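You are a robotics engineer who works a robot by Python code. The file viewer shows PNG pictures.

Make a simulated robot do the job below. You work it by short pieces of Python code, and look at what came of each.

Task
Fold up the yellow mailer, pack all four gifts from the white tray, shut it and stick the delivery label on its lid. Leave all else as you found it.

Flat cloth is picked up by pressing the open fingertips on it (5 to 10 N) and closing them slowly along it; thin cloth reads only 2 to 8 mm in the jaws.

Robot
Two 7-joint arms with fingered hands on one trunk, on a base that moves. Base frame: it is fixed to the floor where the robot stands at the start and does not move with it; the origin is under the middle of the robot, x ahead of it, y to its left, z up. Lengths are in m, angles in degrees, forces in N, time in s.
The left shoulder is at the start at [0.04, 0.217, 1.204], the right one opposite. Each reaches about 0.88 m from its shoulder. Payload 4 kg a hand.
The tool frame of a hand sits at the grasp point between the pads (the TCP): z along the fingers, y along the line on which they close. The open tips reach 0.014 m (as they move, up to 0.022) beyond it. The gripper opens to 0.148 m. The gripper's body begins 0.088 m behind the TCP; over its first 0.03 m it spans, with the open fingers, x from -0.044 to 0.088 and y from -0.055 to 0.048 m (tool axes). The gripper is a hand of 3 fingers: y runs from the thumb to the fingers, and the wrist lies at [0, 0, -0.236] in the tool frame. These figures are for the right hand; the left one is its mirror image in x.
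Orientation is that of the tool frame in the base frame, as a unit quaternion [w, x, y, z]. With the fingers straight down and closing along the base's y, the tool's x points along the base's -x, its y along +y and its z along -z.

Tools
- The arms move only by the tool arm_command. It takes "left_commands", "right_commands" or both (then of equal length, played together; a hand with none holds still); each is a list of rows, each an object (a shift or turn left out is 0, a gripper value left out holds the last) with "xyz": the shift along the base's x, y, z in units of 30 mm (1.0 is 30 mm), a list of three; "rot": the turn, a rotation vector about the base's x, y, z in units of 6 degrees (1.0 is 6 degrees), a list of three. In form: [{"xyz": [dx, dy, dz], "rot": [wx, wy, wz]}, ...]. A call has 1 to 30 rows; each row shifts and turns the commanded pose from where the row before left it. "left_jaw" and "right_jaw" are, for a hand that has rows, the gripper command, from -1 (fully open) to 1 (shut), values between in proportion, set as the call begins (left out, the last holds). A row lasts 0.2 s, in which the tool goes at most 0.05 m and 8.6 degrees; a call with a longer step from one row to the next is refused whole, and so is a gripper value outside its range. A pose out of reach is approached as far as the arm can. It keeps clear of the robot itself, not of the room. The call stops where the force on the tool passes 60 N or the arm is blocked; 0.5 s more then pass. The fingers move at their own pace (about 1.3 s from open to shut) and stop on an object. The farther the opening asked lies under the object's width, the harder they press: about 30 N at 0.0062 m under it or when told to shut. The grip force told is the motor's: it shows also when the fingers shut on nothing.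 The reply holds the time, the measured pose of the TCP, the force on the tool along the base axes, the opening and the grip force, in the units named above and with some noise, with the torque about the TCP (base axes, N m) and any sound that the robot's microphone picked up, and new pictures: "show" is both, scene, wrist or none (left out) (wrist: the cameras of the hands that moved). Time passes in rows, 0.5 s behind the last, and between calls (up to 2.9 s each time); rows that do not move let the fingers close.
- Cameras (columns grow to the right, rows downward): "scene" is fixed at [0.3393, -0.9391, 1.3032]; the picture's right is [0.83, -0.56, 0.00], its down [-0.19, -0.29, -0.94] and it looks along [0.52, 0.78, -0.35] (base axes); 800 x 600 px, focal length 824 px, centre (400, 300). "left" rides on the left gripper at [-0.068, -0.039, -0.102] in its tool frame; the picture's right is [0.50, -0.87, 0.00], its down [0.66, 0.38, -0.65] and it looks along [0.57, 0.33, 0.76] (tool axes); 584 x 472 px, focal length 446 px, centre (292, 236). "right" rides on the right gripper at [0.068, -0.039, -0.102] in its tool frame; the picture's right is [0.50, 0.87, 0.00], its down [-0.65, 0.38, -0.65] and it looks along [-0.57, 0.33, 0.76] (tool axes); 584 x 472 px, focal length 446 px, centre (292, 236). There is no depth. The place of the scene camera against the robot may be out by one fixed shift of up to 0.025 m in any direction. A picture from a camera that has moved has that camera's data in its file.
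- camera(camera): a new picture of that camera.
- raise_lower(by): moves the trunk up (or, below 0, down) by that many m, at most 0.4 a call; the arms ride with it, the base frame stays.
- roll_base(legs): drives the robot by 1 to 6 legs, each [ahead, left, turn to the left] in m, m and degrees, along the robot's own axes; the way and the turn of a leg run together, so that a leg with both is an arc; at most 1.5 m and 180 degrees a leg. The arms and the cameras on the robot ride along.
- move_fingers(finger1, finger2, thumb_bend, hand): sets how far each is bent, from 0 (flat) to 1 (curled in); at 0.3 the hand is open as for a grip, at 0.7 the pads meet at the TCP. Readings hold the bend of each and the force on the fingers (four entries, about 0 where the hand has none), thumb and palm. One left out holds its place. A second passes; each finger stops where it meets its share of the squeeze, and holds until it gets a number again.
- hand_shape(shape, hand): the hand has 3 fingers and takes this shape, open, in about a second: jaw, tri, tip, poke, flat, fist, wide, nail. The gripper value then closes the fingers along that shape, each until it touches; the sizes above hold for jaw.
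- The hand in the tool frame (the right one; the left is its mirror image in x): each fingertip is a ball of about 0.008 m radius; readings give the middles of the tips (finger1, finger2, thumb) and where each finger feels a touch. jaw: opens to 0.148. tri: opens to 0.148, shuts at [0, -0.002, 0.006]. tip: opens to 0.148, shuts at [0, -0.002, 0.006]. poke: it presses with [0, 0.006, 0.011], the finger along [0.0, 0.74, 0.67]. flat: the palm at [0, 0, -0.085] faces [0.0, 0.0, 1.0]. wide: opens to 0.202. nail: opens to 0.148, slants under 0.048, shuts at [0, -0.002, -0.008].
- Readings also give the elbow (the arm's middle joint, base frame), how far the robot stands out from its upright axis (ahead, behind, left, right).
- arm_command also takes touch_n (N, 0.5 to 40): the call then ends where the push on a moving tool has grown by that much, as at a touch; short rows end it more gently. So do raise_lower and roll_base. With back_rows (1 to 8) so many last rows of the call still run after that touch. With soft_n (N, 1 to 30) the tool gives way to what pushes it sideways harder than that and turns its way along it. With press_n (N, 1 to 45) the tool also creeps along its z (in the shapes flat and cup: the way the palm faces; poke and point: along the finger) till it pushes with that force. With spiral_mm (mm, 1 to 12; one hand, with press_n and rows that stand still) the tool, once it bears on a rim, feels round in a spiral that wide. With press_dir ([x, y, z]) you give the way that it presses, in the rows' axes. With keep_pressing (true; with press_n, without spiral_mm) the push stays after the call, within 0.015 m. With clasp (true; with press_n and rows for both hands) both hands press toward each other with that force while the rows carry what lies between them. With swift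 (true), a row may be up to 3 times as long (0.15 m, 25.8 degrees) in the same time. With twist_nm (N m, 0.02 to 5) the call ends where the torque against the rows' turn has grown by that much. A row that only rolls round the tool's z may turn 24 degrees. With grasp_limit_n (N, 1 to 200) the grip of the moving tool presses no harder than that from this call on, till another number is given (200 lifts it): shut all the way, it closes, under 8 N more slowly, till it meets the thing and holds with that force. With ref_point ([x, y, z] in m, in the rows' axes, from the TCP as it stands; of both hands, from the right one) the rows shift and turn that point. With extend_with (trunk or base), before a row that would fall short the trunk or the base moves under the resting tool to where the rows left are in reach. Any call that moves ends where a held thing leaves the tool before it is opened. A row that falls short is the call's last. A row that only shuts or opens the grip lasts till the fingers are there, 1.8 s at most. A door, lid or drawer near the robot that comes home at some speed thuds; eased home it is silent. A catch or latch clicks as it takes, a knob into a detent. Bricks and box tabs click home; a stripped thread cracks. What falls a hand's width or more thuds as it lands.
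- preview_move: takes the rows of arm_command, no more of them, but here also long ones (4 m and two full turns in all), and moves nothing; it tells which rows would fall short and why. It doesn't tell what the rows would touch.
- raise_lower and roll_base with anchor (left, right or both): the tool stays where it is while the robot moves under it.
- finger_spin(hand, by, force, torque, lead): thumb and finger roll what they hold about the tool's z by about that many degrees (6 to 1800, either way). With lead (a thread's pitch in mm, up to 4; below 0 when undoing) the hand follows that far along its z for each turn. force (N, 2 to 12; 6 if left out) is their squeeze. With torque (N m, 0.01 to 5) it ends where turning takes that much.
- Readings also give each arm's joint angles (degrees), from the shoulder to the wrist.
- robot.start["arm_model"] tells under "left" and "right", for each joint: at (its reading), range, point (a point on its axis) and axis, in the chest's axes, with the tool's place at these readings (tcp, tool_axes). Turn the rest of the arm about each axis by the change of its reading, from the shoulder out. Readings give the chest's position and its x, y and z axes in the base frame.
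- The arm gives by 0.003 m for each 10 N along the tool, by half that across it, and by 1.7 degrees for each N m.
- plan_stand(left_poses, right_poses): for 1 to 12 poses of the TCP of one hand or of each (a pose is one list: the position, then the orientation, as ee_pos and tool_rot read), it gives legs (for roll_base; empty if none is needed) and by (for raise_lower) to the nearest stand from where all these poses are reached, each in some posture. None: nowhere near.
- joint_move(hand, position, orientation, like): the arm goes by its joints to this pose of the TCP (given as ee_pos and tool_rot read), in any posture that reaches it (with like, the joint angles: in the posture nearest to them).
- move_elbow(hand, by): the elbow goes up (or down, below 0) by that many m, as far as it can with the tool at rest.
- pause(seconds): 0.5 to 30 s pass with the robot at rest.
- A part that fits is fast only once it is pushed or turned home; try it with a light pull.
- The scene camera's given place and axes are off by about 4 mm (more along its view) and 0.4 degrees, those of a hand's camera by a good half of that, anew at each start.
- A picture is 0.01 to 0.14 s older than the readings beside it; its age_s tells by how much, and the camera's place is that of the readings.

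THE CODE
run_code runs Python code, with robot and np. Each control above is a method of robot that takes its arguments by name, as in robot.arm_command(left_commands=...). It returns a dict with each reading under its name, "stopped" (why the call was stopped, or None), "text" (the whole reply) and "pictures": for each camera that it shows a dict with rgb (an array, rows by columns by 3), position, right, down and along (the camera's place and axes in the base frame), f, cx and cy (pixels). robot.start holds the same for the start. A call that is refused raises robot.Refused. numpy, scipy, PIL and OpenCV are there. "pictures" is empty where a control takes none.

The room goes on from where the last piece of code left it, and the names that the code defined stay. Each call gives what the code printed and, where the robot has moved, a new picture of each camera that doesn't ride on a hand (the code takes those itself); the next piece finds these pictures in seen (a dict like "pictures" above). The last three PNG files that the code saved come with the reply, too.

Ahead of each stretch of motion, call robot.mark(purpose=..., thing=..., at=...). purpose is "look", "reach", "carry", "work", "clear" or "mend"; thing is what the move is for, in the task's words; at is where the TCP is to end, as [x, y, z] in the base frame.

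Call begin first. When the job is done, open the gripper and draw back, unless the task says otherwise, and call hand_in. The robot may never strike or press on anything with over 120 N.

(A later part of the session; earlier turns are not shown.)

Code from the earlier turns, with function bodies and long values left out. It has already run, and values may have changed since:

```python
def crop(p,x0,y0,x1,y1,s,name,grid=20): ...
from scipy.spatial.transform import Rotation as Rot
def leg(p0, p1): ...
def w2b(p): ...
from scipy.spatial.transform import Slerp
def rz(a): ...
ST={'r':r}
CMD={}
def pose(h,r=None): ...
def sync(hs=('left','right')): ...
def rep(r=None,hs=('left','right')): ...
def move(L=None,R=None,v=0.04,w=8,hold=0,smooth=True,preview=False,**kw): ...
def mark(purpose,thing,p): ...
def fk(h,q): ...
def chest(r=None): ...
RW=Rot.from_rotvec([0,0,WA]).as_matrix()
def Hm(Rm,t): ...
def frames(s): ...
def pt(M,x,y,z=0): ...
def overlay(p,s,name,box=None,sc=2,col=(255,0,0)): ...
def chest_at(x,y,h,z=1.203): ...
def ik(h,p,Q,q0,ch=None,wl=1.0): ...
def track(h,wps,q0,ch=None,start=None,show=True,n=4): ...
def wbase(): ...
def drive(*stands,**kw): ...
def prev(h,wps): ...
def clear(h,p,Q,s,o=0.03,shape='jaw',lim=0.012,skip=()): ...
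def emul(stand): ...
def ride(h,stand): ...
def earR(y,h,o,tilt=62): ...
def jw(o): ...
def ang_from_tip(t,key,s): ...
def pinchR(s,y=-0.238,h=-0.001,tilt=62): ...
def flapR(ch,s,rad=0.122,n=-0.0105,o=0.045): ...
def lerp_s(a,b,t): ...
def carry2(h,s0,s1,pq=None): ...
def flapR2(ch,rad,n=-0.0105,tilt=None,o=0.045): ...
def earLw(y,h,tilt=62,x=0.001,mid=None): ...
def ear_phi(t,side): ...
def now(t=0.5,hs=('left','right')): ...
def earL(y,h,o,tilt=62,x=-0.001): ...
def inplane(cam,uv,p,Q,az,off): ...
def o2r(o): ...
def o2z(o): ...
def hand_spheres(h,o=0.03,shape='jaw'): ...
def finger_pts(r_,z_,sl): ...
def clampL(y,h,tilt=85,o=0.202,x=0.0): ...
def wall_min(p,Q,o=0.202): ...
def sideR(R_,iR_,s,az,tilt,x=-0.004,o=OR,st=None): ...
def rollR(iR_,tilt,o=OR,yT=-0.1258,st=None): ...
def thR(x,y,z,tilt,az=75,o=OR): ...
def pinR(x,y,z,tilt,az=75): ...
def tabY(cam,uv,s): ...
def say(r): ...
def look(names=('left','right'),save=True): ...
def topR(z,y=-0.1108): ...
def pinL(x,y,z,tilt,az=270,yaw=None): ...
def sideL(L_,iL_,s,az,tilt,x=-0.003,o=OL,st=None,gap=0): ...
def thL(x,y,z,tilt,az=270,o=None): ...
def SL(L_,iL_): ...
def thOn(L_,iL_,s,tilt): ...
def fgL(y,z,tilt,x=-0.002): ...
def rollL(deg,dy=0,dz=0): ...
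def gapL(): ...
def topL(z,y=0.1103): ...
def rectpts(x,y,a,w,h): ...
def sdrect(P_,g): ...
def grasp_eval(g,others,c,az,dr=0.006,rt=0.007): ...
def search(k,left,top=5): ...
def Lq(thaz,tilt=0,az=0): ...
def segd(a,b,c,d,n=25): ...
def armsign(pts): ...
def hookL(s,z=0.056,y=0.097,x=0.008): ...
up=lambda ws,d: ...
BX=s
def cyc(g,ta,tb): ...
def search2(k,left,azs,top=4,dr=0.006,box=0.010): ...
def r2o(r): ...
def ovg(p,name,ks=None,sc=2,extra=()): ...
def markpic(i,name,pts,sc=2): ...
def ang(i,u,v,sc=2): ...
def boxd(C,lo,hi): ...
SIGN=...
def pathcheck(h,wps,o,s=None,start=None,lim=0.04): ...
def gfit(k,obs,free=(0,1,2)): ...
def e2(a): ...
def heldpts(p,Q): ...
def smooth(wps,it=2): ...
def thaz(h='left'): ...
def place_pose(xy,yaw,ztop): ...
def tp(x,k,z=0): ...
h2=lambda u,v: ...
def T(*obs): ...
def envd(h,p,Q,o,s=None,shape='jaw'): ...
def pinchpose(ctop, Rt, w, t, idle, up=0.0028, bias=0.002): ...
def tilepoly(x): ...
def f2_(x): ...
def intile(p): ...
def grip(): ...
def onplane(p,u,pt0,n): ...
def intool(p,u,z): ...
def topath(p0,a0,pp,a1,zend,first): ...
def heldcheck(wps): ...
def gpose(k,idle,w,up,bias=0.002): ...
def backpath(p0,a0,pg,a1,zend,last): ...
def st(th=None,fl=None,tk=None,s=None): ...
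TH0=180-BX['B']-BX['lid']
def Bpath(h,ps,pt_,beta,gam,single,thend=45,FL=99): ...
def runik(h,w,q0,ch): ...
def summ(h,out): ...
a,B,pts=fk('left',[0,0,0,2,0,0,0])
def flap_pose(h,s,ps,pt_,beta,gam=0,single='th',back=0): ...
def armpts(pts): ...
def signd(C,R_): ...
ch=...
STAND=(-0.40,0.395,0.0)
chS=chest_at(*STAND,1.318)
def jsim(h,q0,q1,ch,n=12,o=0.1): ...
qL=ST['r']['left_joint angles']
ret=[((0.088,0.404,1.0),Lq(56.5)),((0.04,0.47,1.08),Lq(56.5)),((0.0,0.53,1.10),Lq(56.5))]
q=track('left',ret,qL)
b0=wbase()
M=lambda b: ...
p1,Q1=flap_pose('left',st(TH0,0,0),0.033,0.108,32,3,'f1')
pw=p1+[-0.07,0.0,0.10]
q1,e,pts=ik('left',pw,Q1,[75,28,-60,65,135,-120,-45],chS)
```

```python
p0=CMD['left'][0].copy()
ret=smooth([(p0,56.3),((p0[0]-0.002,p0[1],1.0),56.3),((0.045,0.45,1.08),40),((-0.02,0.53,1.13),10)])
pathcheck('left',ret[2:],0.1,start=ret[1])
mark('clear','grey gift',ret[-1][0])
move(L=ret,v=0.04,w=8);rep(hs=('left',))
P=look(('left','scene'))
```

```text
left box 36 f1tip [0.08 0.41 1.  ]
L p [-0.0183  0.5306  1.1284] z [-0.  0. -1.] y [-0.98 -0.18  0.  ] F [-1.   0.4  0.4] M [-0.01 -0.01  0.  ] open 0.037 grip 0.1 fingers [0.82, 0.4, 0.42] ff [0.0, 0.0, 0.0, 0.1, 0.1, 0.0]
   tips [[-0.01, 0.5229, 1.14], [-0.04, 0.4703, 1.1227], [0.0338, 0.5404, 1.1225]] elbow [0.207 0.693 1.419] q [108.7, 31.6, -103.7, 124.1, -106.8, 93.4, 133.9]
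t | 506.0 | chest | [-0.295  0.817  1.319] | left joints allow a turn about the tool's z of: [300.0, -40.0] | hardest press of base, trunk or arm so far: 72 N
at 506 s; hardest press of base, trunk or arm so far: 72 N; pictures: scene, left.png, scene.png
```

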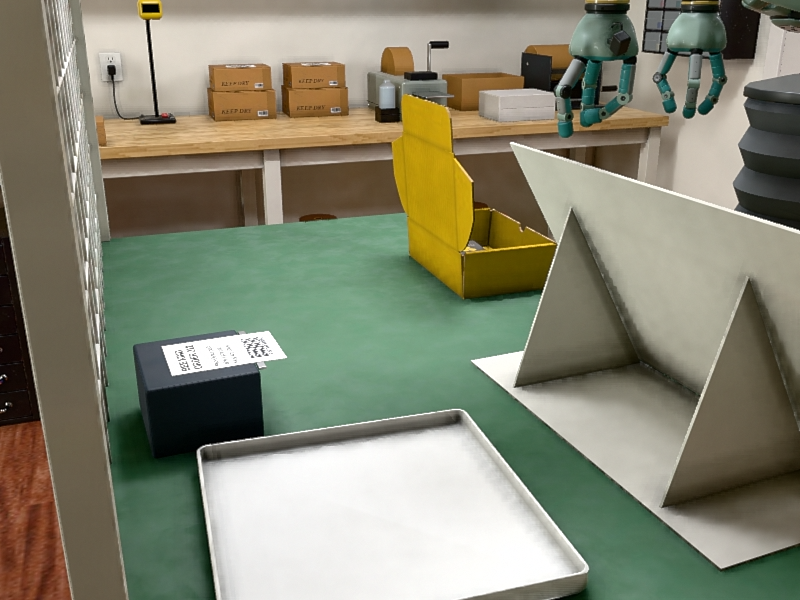

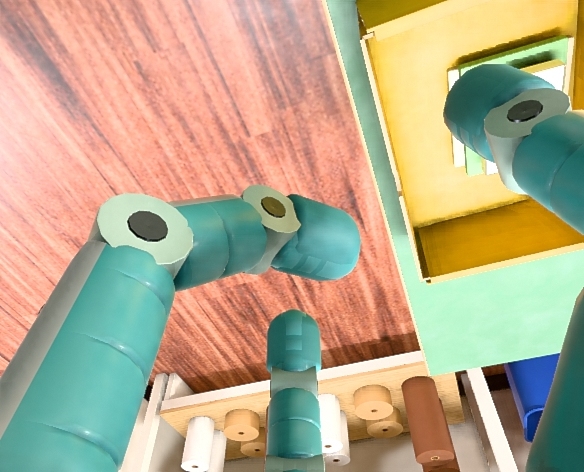

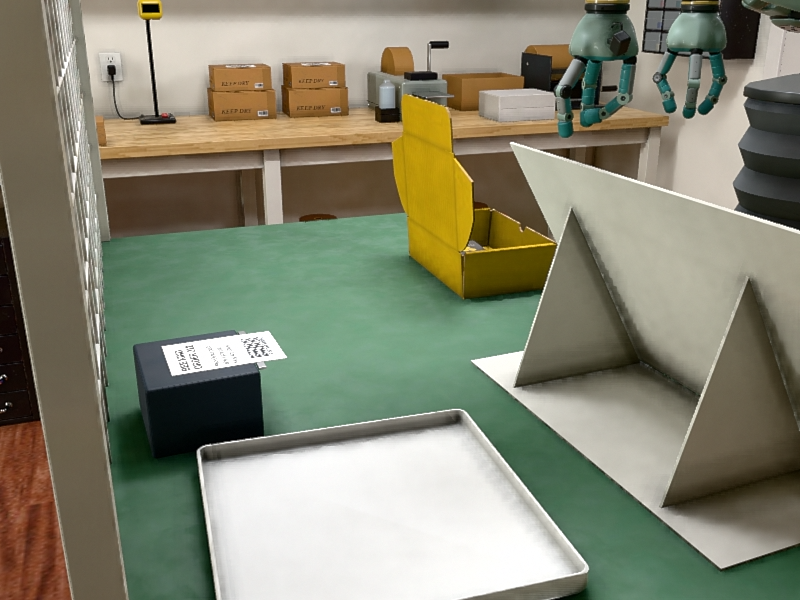

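```python
for bx in(-0.38,-0.40,-0.42):
    E=emul((bx,0.395,0))
    for beta in (20,32):
        w=Bpath('right',0.033,0.108,beta,3,'f1',thend=43,FL=97)
        p1,Q1=w[0]
        w=[E(p1+[-0.08,-0.01,0.06],Q1)]+[E(*x) for x in w]
        print(bx,beta,end=' ');prev('right',w)
```

```text
-0.38 20 every row is in reach
right fingertips at the last pose, as now bent (base frame): [[1.379, -0.005, 1.004], [1.421, 0.013, 1.022], [1.42, -0.006, 0.977]]
-0.38 32 every row is in reach
right fingertips at the last pose, as now bent (base frame): [[1.379, -0.006, 1.003], [1.422, 0.008, 1.023], [1.419, -0.002, 0.976]]
-0.4 20 every row is in reach
right fingertips at the last pose, as now bent (base frame): [[1.374, 0.014, 1.004], [1.416, 0.033, 1.022], [1.416, 0.013, 0.977]]
-0.4 32 every row is in reach
right fingertips at the last pose, as now bent (base frame): [[1.374, 0.014, 1.003], [1.417, 0.028, 1.023], [1.414, 0.018, 0.976]]
-0.42 20 every row is in reach
right fingertips at the last pose, as now bent (base frame): [[1.37, 0.033, 1.004], [1.411, 0.052, 1.022], [1.411, 0.033, 0.977]]
-0.42 32 every row is in reach
right fingertips at the last pose, as now bent (base frame): [[1.369, 0.033, 1.003], [1.412, 0.047, 1.023], [1.41, 0.037, 0.976]]
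at 506 s; hardest press of base, trunk or arm so far: 72 N; pictures: scene
```

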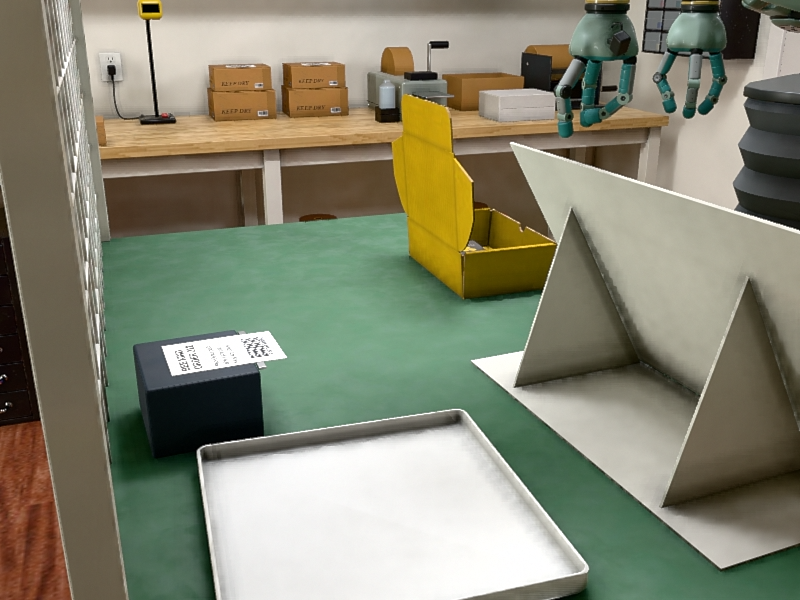

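```python
STAND=(-0.395,0.395,0.0)
mark('reach','yellow mailer lid',ride('left',STAND)[0])
drive(STAND);rep()
P=look(('left','right','scene'))
```

```text
[[0.1435, -0.4396, 62.05]]
base [-0.386  0.39   2.65 ] None
L p [-0.0046  0.5217  1.129 ] z [-0. -0. -1.] y [-0.26 -0.97  0.  ] F [-0.4  0.7 -0.7] M [ 0.   -0.01  0.02] open 0.037 grip 0.1 fingers [0.82, 0.4, 0.42] ff [0.0, 0.0, 0.1, 0.0, 0.0, 0.0]
   tips [[0.0058, 0.526, 1.1406], [0.0409, 0.4765, 1.1235], [0.0085, 0.573, 1.123]] elbow [-0.056  0.792  1.414] q [108.7, 31.6, -103.7, 124.2, -106.9, 93.4, 134.0]
R p [0.0152 0.2135 1.1248] z [ 0.  0. -1.] y [-1.   -0.03 -0.  ] F [-0.1 -0.5 -0.1] M [-0.02 -0.    0.05] open 0.0406 grip 0.1 wide [0.59, 0.59, 0.59] ff [0.0, 0.1, 0.0, 0.0, 0.0, 0.0]
   tips [[0.0018, 0.1885, 1.1186], [0.0009, 0.2372, 1.1183], [0.0429, 0.2148, 1.1188]] elbow [-0.048 -0.052  1.29 ] q [81.0, 45.7, -69.1, 126.6, 142.5, -133.0, -49.4]
t | 509.4 | chest | [-0.383  0.393  1.318] | hardest press of base, trunk or arm so far: 72 N | cut short: leg 1
at 509 s; hardest press of base, trunk or arm so far: 72 N; pictures: scene, left.png, right.png, scene.png
```

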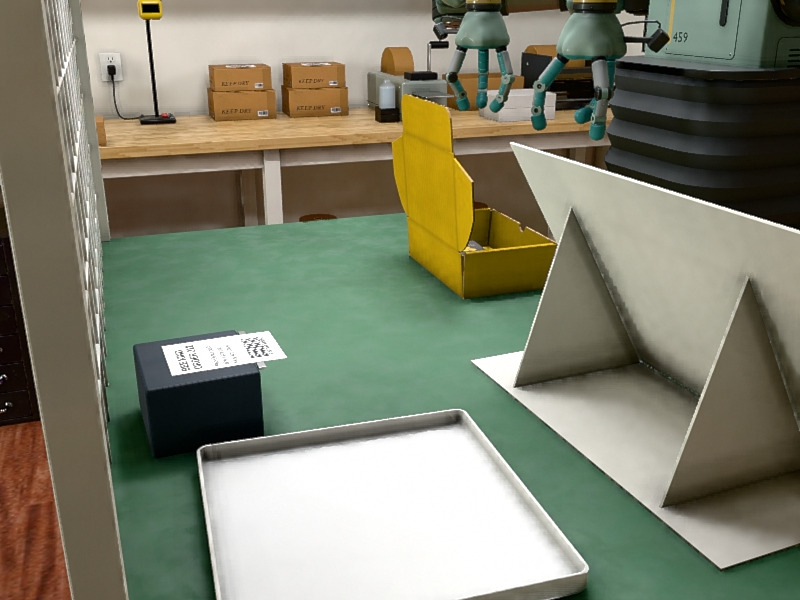

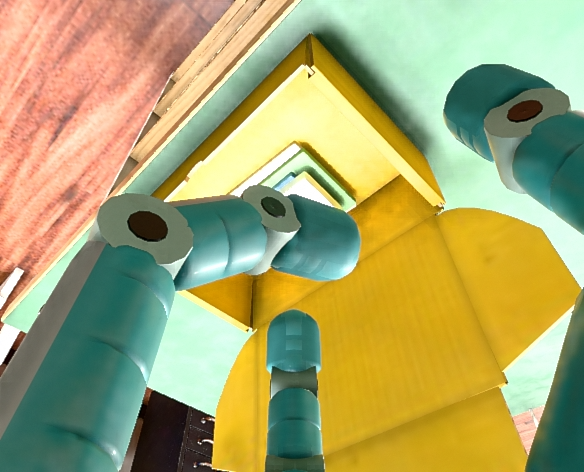

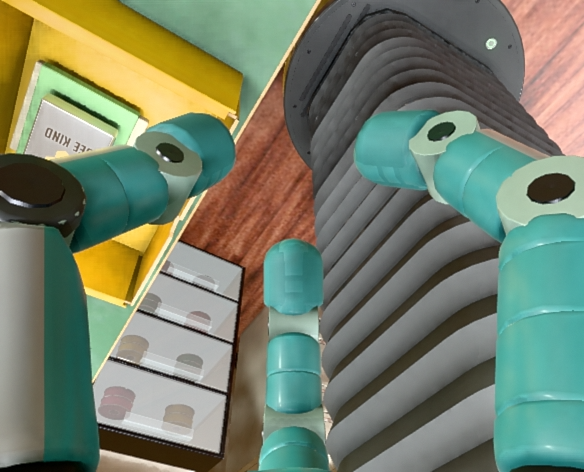

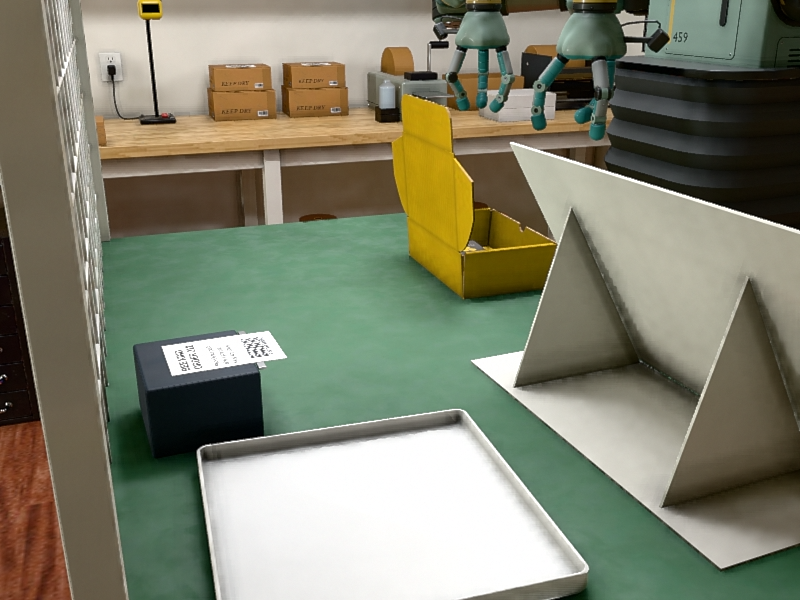

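```python
print(ST['r']['text'][-300:])
PA=P
overlay(P['left'],BX,'ov.png',(150,0,584,472),3)
overlay(P['right'],BX,'ov2.png',(0,0,300,330),3)
crop(P['left'],150,0,584,472,3,'c.png')
```

```text
t x, y, heading: [1.6037, -0.0675, 168.5]
stands out: [0.463, 0.276, 0.451, 0.531]
chest position: [1.5997, -0.0697, 1.3181]
chest axes: [[-0.9807, 0.1954, -0.0035], [-0.1954, -0.9807, -0.0005], [-0.0036, 0.0002, 1.0]]
hardest press of base, trunk or arm so far: 72 N
stops so far: 2
cut short: leg 1
at 509 s; hardest press of base, trunk or arm so far: 72 N; pictures: ov.png, ov2.png, c.png
```

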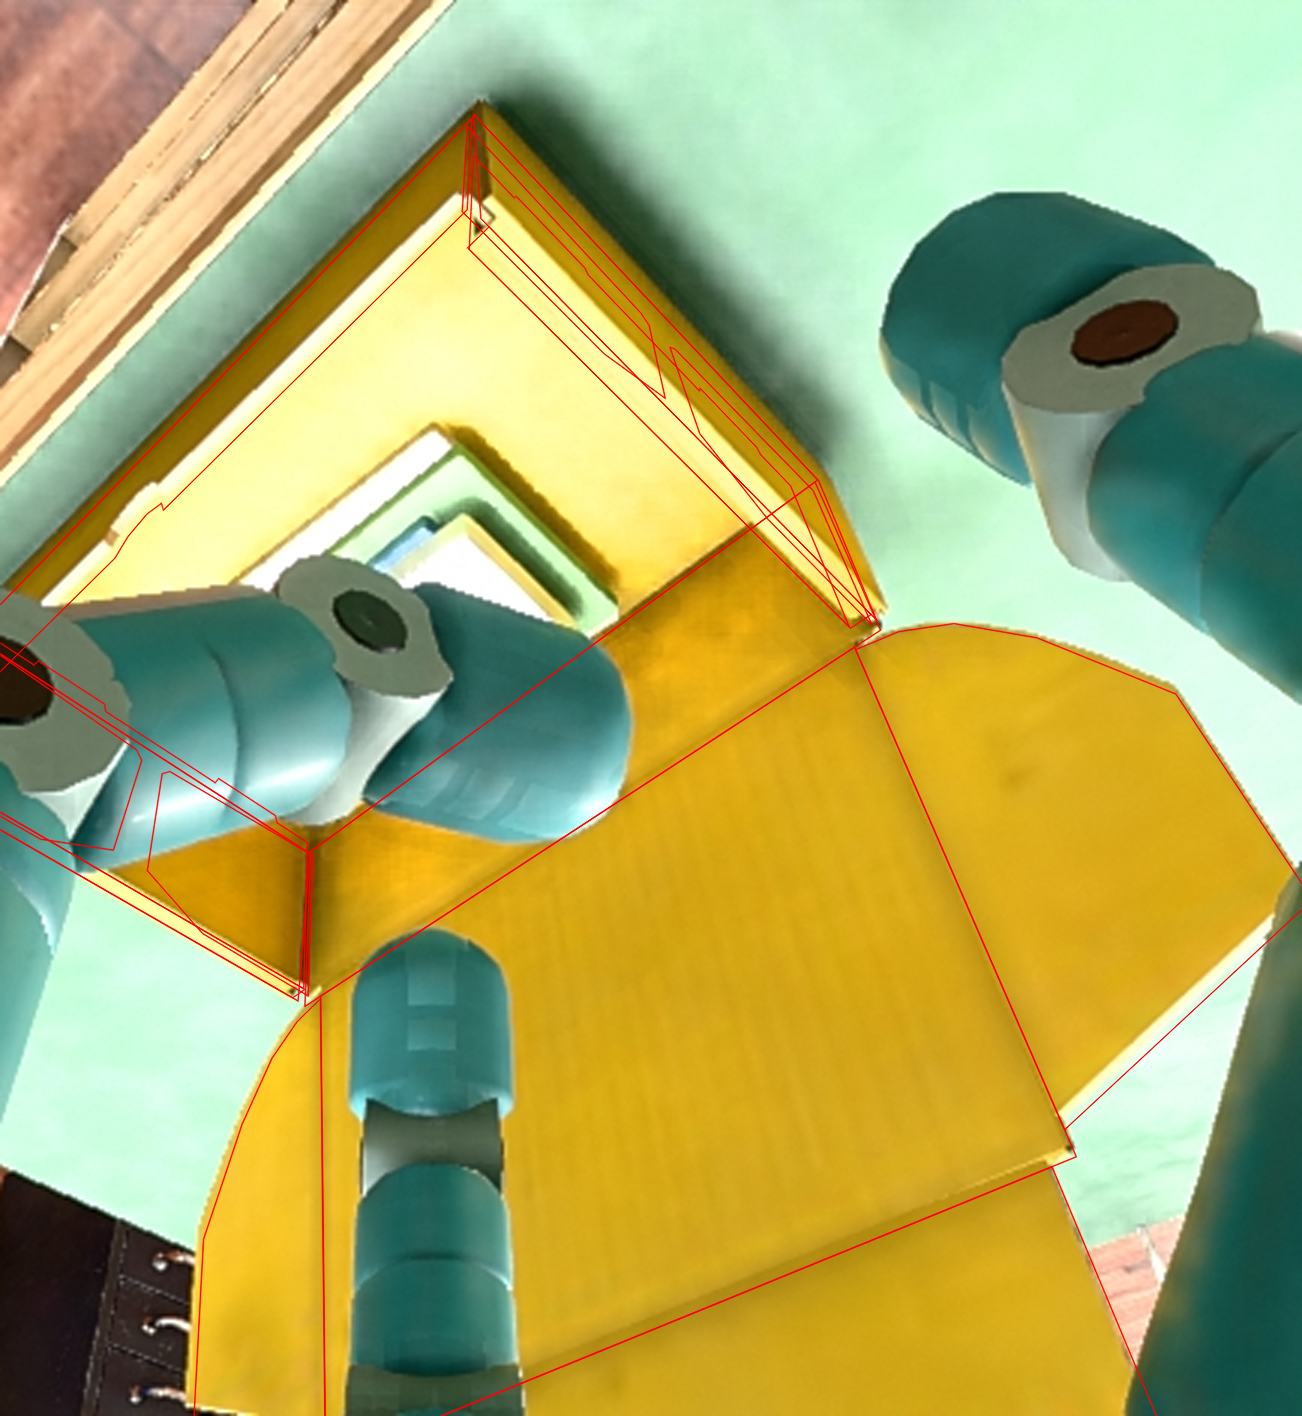

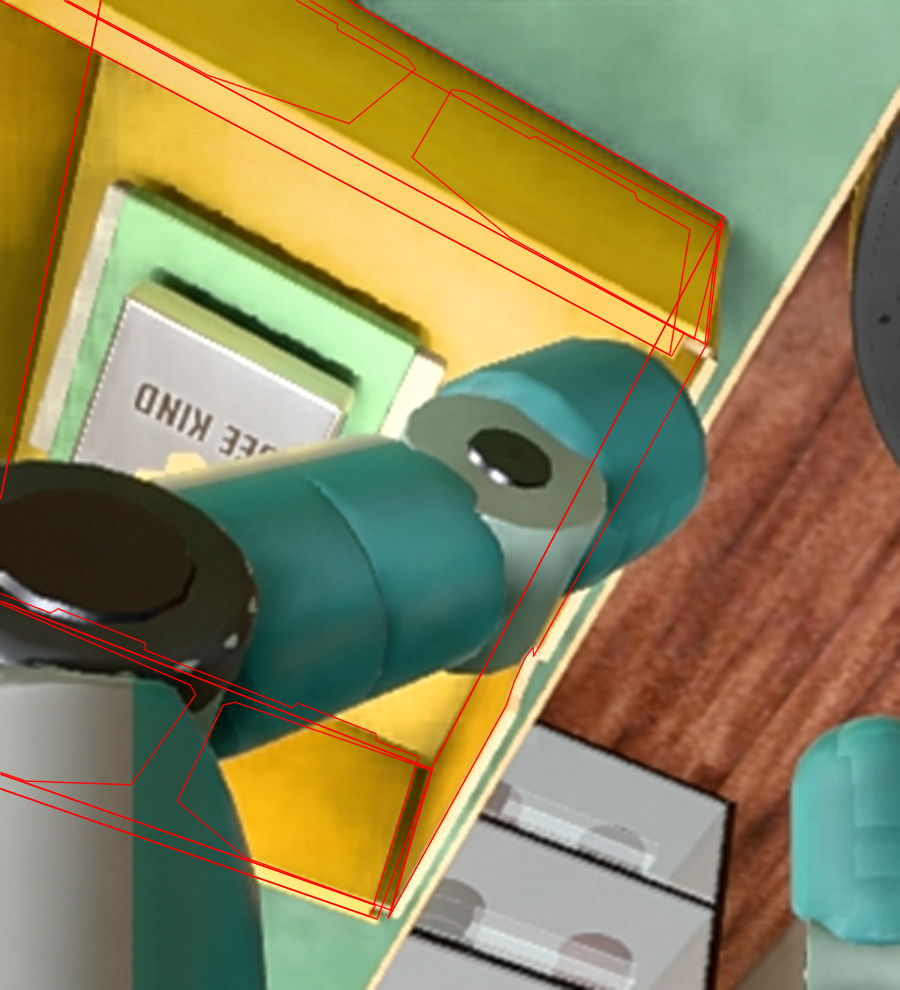

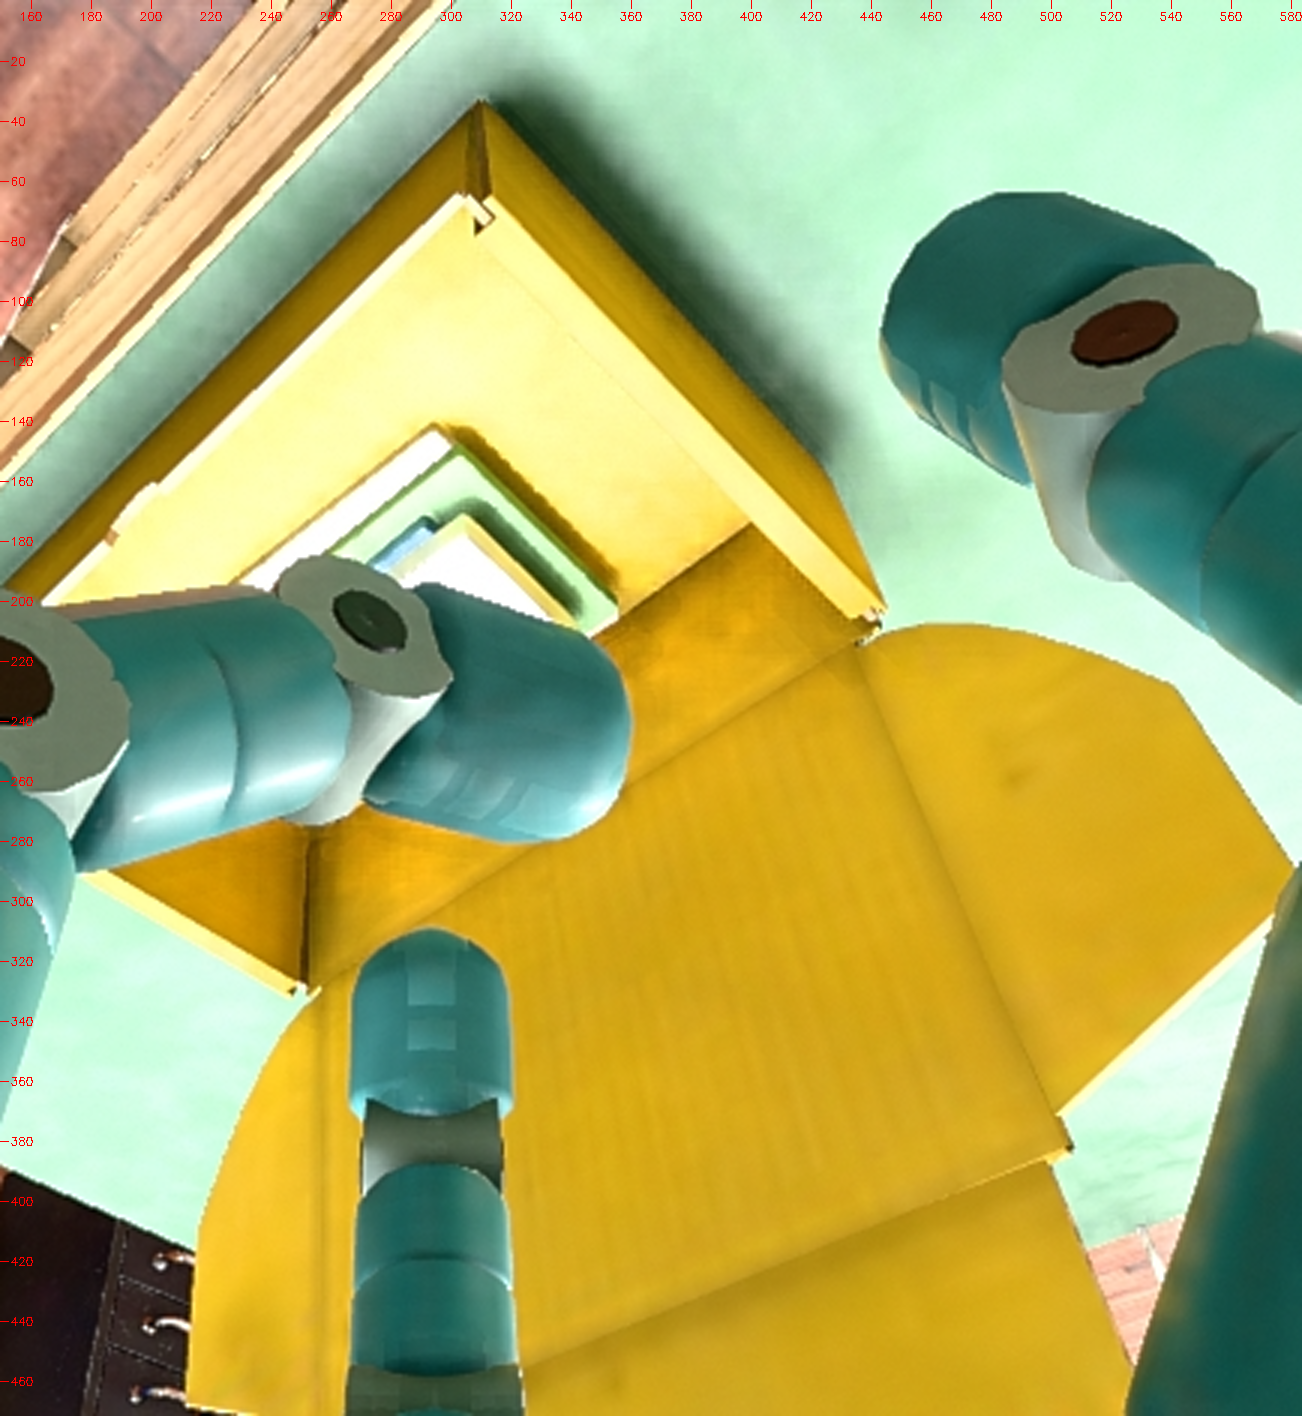

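```python
ch=chest();qL=ST['r']['left_joint angles']
PL,QL=flap_pose('left',st(TH0,0,0),0.033,0.108,32,3,'f1')
PR,QR=flap_pose('right',st(TH0,0,0),0.033,0.108,20,3,'f1')
for pw in([0.0,0.54,1.2],[0.05,0.54,1.2]):
    q1,e,pts=ik('left',pw,QL,[95,38,-85,110,155,-100,-20],ch);print(q1.round(0),e,pts[3].round(2))
    jsim('left',qL,q1,ch,n=9)
```

```text
[ 91.  51. -76. 115. 147. -93. -29.] 0.0014290432616435517 [-0.12  0.89  1.33]
   [-0.01  0.52  1.13] z [ 0. -0. -1.] elb [-0.06  0.79  1.42]  arm-sign 294
   [-0.07  0.44  1.17] z [-0.3 -0.4 -0.9] elb [-0.06  0.81  1.4 ]  arm-sign 287
   [-0.08  0.36  1.26] z [-0.4 -0.8 -0.5] elb [-0.07  0.82  1.39]  arm-sign 280
   [-0.02  0.33  1.35] z [-0.1 -1.  -0.1] elb [-0.07  0.83  1.38]  arm-sign 272
   [0.07 0.35 1.39] z [ 0.2 -1.   0. ] elb [-0.08  0.84  1.37]  arm-sign 265
   [0.15 0.41 1.36] z [ 0.5 -0.8 -0.1] elb [-0.09  0.86  1.36]  arm-sign 259
   [0.16 0.46 1.28] z [ 0.6 -0.7 -0.5] elb [-0.1   0.87  1.35] box 76 arm-sign 253
   [0.1  0.5  1.22] z [ 0.3 -0.6 -0.8] elb [-0.11  0.88  1.34] box 94 arm-sign 249
   [-0.    0.54  1.2 ] z [-0.1 -0.5 -0.8] elb [-0.12  0.89  1.33]  arm-sign 247
[ 91.  46. -76. 104. 148. -98. -33.] 0.0021015351923842265 [-0.1   0.87  1.33]
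   [-0.01  0.52  1.13] z [ 0. -0. -1.] elb [-0.06  0.79  1.42]  arm-sign 294
   [-0.06  0.43  1.17] z [-0.3 -0.4 -0.9] elb [-0.06  0.8   1.4 ]  arm-sign 285
   [-0.06  0.35  1.26] z [-0.3 -0.8 -0.5] elb [-0.06  0.81  1.39]  arm-sign 276
   [0.01 0.33 1.36] z [-0.1 -1.  -0.1] elb [-0.07  0.82  1.38]  arm-sign 266
   [0.12 0.36 1.4 ] z [ 0.3 -0.9  0. ] elb [-0.07  0.83  1.37]  arm-sign 256
   [0.2  0.42 1.36] z [ 0.6 -0.8 -0.1] elb [-0.08  0.84  1.36]  arm-sign 246
   [0.21 0.47 1.28] z [ 0.6 -0.6 -0.5] elb [-0.08  0.85  1.35] box 77 arm-sign 237
   [0.15 0.51 1.21] z [ 0.3 -0.5 -0.8] elb [-0.09  0.86  1.34] box 73 arm-sign 229
   [0.05 0.54 1.2 ] z [-0.1 -0.5 -0.8] elb [-0.1   0.87  1.33]  arm-sign 222
at 509 s; hardest press of base, trunk or arm so far: 72 N; pictures: none, as the robot has not moved
```

```python
pre=lambda h,b:flap_pose(h,st(TH0,0,0),0.033,0.108,32 if h=='left' else 20,3,'f1',back=b)
wR=[(pre('right',0.055)[0]+[-0.07,-0.015,0.02],None),pre('right',0.055)]
sl=Slerp([0,1],Rot.from_matrix([CMD['right'][1],QR]));wR[0]=(wR[0][0],sl(0.75).as_matrix())
print(np.degrees(Rot.from_matrix(QR@CMD['right'][1].T).as_rotvec()),wR[1][0])
pathcheck('right',wR,0.04);prev('right',wR)
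mark('reach','right dust flap of the mailer',PR)
move(R=wR,v=0.035,w=8);rep(hs=('right',))
P=look(('right','scene'));overlay(P['right'],BX,'ov.png')
```

```text
[ 13.3799  18.5469 -60.7082] [0.1993 0.2357 1.115 ]
right box 20 f21 [0.17 0.23 1.12]
every row is in reach
right fingertips at the last pose, as now bent (base frame): [[1.1, 0.218, 1.113], [1.053, 0.205, 1.116], [1.065, 0.249, 1.099]]
R p [0.2013 0.2337 1.1159] z [-0.15  0.34 -0.93] y [-0.47  0.8   0.37] F [-0.2  0.8  0.2] M [-0.    0.01  0.  ] open 0.0406 grip 0.0 wide [0.59, 0.59, 0.59] ff [0.0, 0.1, 0.1, 0.1, 0.0, 0.0]
   tips [[0.1724, 0.2351, 1.1145], [0.215, 0.2587, 1.1159], [0.2139, 0.2138, 1.1001]] elbow [-0.006  0.021  1.28 ] q [80.9, 32.8, -67.3, 68.6, 139.1, -121.2, -38.8]
t | 512.0 | chest | [-0.381  0.392  1.319] | right joints allow a turn about the tool's z of: [240.0, -160.0] | hardest press of base, trunk or arm so far: 72 N
at 512 s; hardest press of base, trunk or arm so far: 72 N; pictures: scene, right.png, scene.png, ov.png
```

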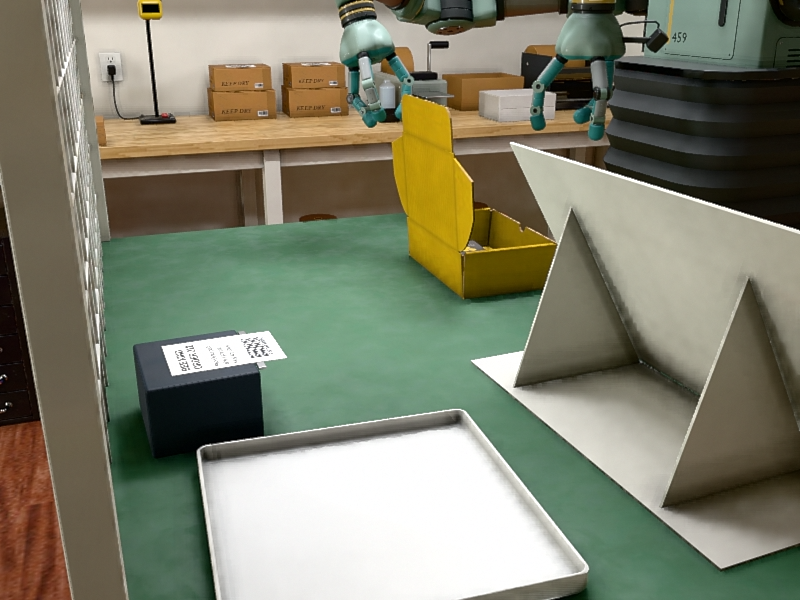

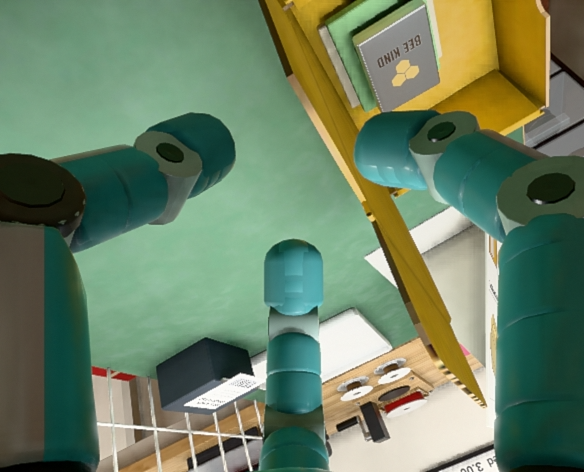

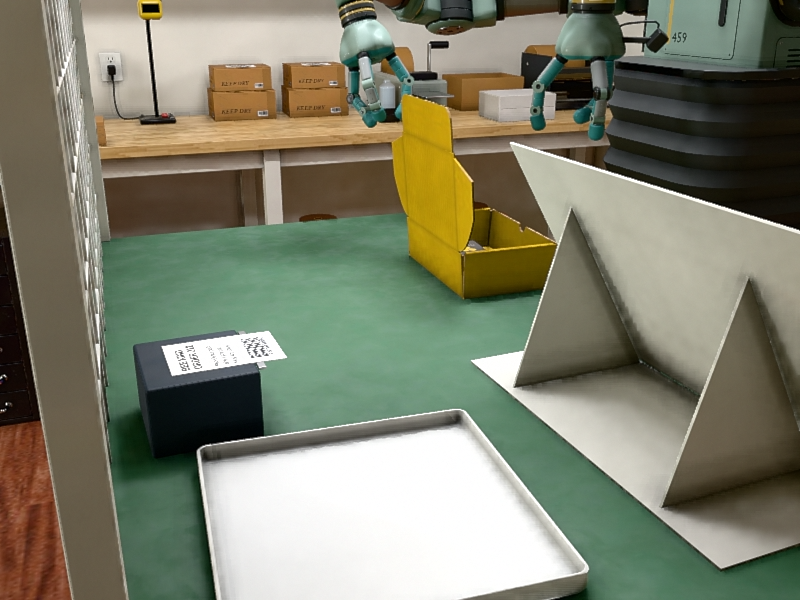

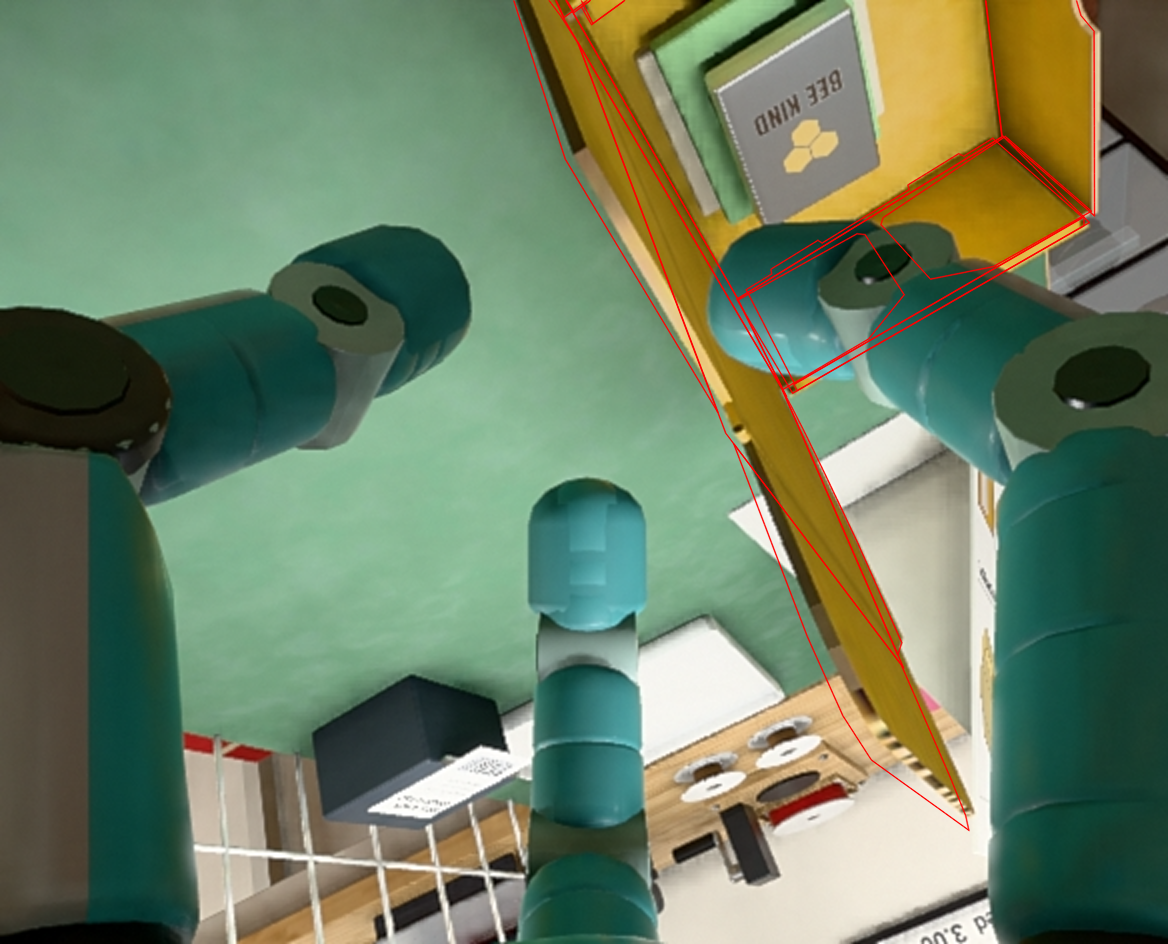

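```python
def quatB(Q):
    q=Rot.from_matrix(RW@Q).as_quat();return [float(q[3]),*map(float,q[:3])]
print(quatB(pose('left')[1]),ST['r']['left_tool_rot'])
pw=np.array([0.02,0.54,1.2])
q1,e,pts=ik('left',pw,QL,[88,42,-72,110,148,-100,-30],chest());print(q1.round(0))
mark('reach','left dust flap of the mailer',PL)
try:
    ST['r']=robot.joint_move(hand='left',position=[float(x) for x in w2b(pw)],orientation=quatB(QL),like=[float(x) for x in q1]);sync(['left']);rep()
except robot.Refused as e: print('refused',e)
P=look(('left','right','scene'))
```

```text
[0.0009999870002534946, 0.2509967370636272, 0.9679874162453826, -2.800145317722449e-20] [0.001, 0.251, 0.968, 0.0]
[ 88.  49. -72. 111. 147. -98. -27.]
L p [0.0199 0.538  1.1996] z [-0.13 -0.53 -0.84] y [-0.44 -0.73  0.53] F [ 0.3 -0.2 -0.2] M [-0.01  0.02 -0.01] open 0.0369 grip 0.0 fingers [0.82, 0.4, 0.42] ff [0.0, 0.0, 0.0, 0.0, 0.1, 0.0]
   tips [[0.0324, 0.5451, 1.207], [0.0543, 0.4873, 1.2194], [0.0423, 0.5736, 1.1668]] elbow [-0.112  0.882  1.321] q [88.1, 49.4, -71.6, 112.6, 147.0, -97.6, -26.7]
R p [0.202  0.236  1.1155] z [-0.15  0.34 -0.93] y [-0.47  0.8   0.37] F [-0.3  0.   0.1] M [ 0.06 -0.03  0.04] open 0.0406 grip 0.1 wide [0.59, 0.59, 0.59] ff [0.1, 0.0, 0.0, 0.0, 0.1, 0.0]
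   tips [[0.173, 0.2374, 1.1141], [0.2156, 0.261, 1.1155], [0.2145, 0.2161, 1.0997]] elbow [-0.004  0.018  1.278] q [80.6, 32.6, -66.5, 68.5, 139.0, -122.0, -38.2]
t | 519.7 | chest | [-0.381  0.393  1.318] | hardest press of base, trunk or arm so far: 72 N
at 520 s; hardest press of base, trunk or arm so far: 72 N; pictures: scene, left.png, right.png, scene.png
```

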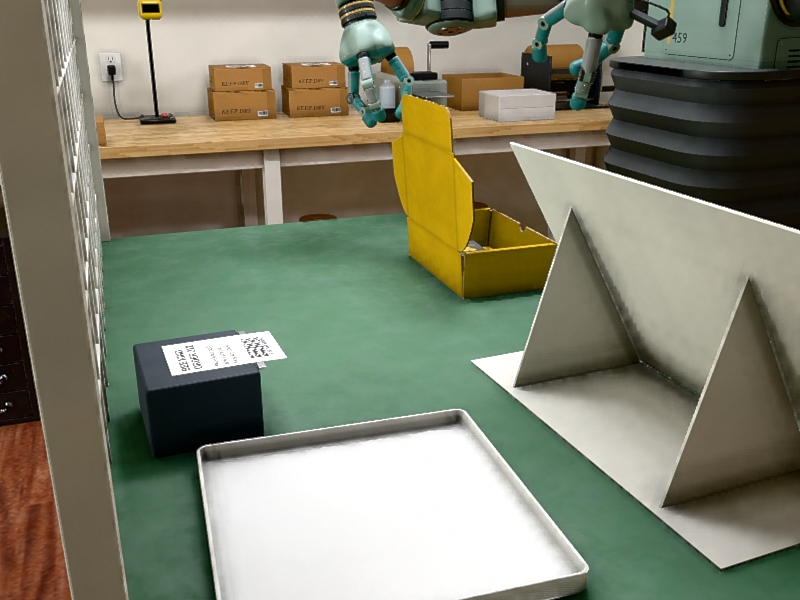

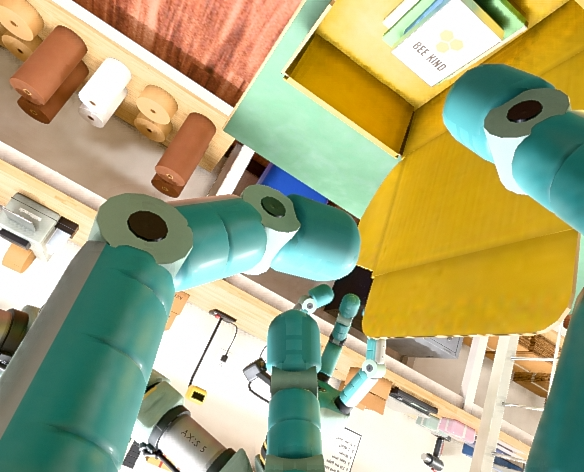

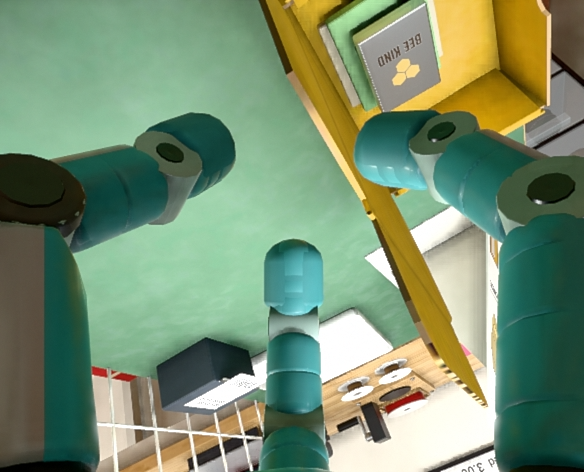

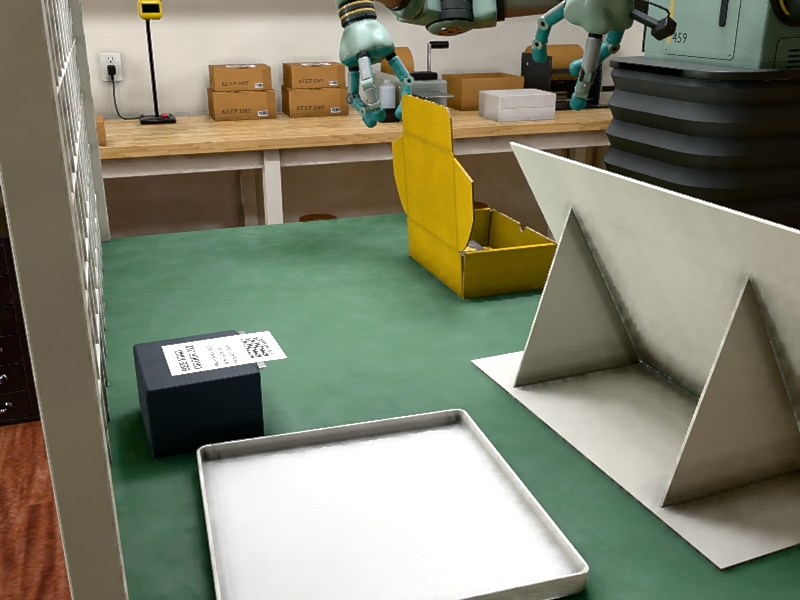

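```python
PB=P
wL=[(pre('left',0.05)[0]+[-0.045,0.0,0.03],QL),pre('left',0.05)]
pathcheck('left',wL,0.045,lim=0.06);prev('left',wL)
move(L=wL,v=0.035,w=8,left_jaw=0.56,grasp_limit_n=200,hold=1);rep()
P=look(('left','right','scene'));overlay(P['left'],BX,'ov.png');overlay(P['right'],BX,'ov2.png')
```

```text
left sign 32 cam [0.2  0.56 1.11] | box 27 thtip [0.19 0.56 1.11]
every row is in reach
left fingertips at the last pose, as now bent (base frame): [[0.983, -0.099, 1.114], [0.976, -0.039, 1.125], [0.966, -0.124, 1.073]]
L p [0.1938 0.5641 1.1073] z [-0.13 -0.53 -0.84] y [-0.45 -0.72  0.53] F [-0.8 -0.  -0.5] M [ 0.02  0.01 -0.01] open 0.0442 grip 0.0 wide [0.58, 0.58, 0.58] ff [0.0, 0.0, 0.1, 0.0, 0.0, 0.0]
   tips [[0.1636, 0.5621, 1.1061], [0.2088, 0.5389, 1.1136], [0.2065, 0.5821, 1.0859]] elbow [-0.042  0.789  1.272] q [80.3, 31.0, -70.9, 63.6, 143.4, -109.1, -54.3]
R p [0.2018 0.2358 1.1156] z [-0.15  0.34 -0.93] y [-0.47  0.8   0.37] F [0.2 0.8 0.2] M [-0.03 -0.05  0.04] open 0.0406 grip 0.0 wide [0.59, 0.59, 0.59] ff [0.0, 0.0, 0.0, 0.0, 0.0, 0.0]
   tips [[0.1729, 0.2371, 1.1142], [0.2155, 0.2608, 1.1156], [0.2144, 0.2158, 1.0998]] elbow [-0.007  0.02   1.278] q [80.6, 32.8, -66.5, 68.9, 139.1, -121.9, -38.1]
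t | 521.6 | chest | [-0.379  0.392  1.319] | left joints allow a turn about the tool's z of: [150.0, -240.0] | hardest press of base, trunk or arm so far: 72 N
at 522 s; hardest press of base, trunk or arm so far: 72 N; pictures: scene, scene.png, ov.png, ov2.png
```

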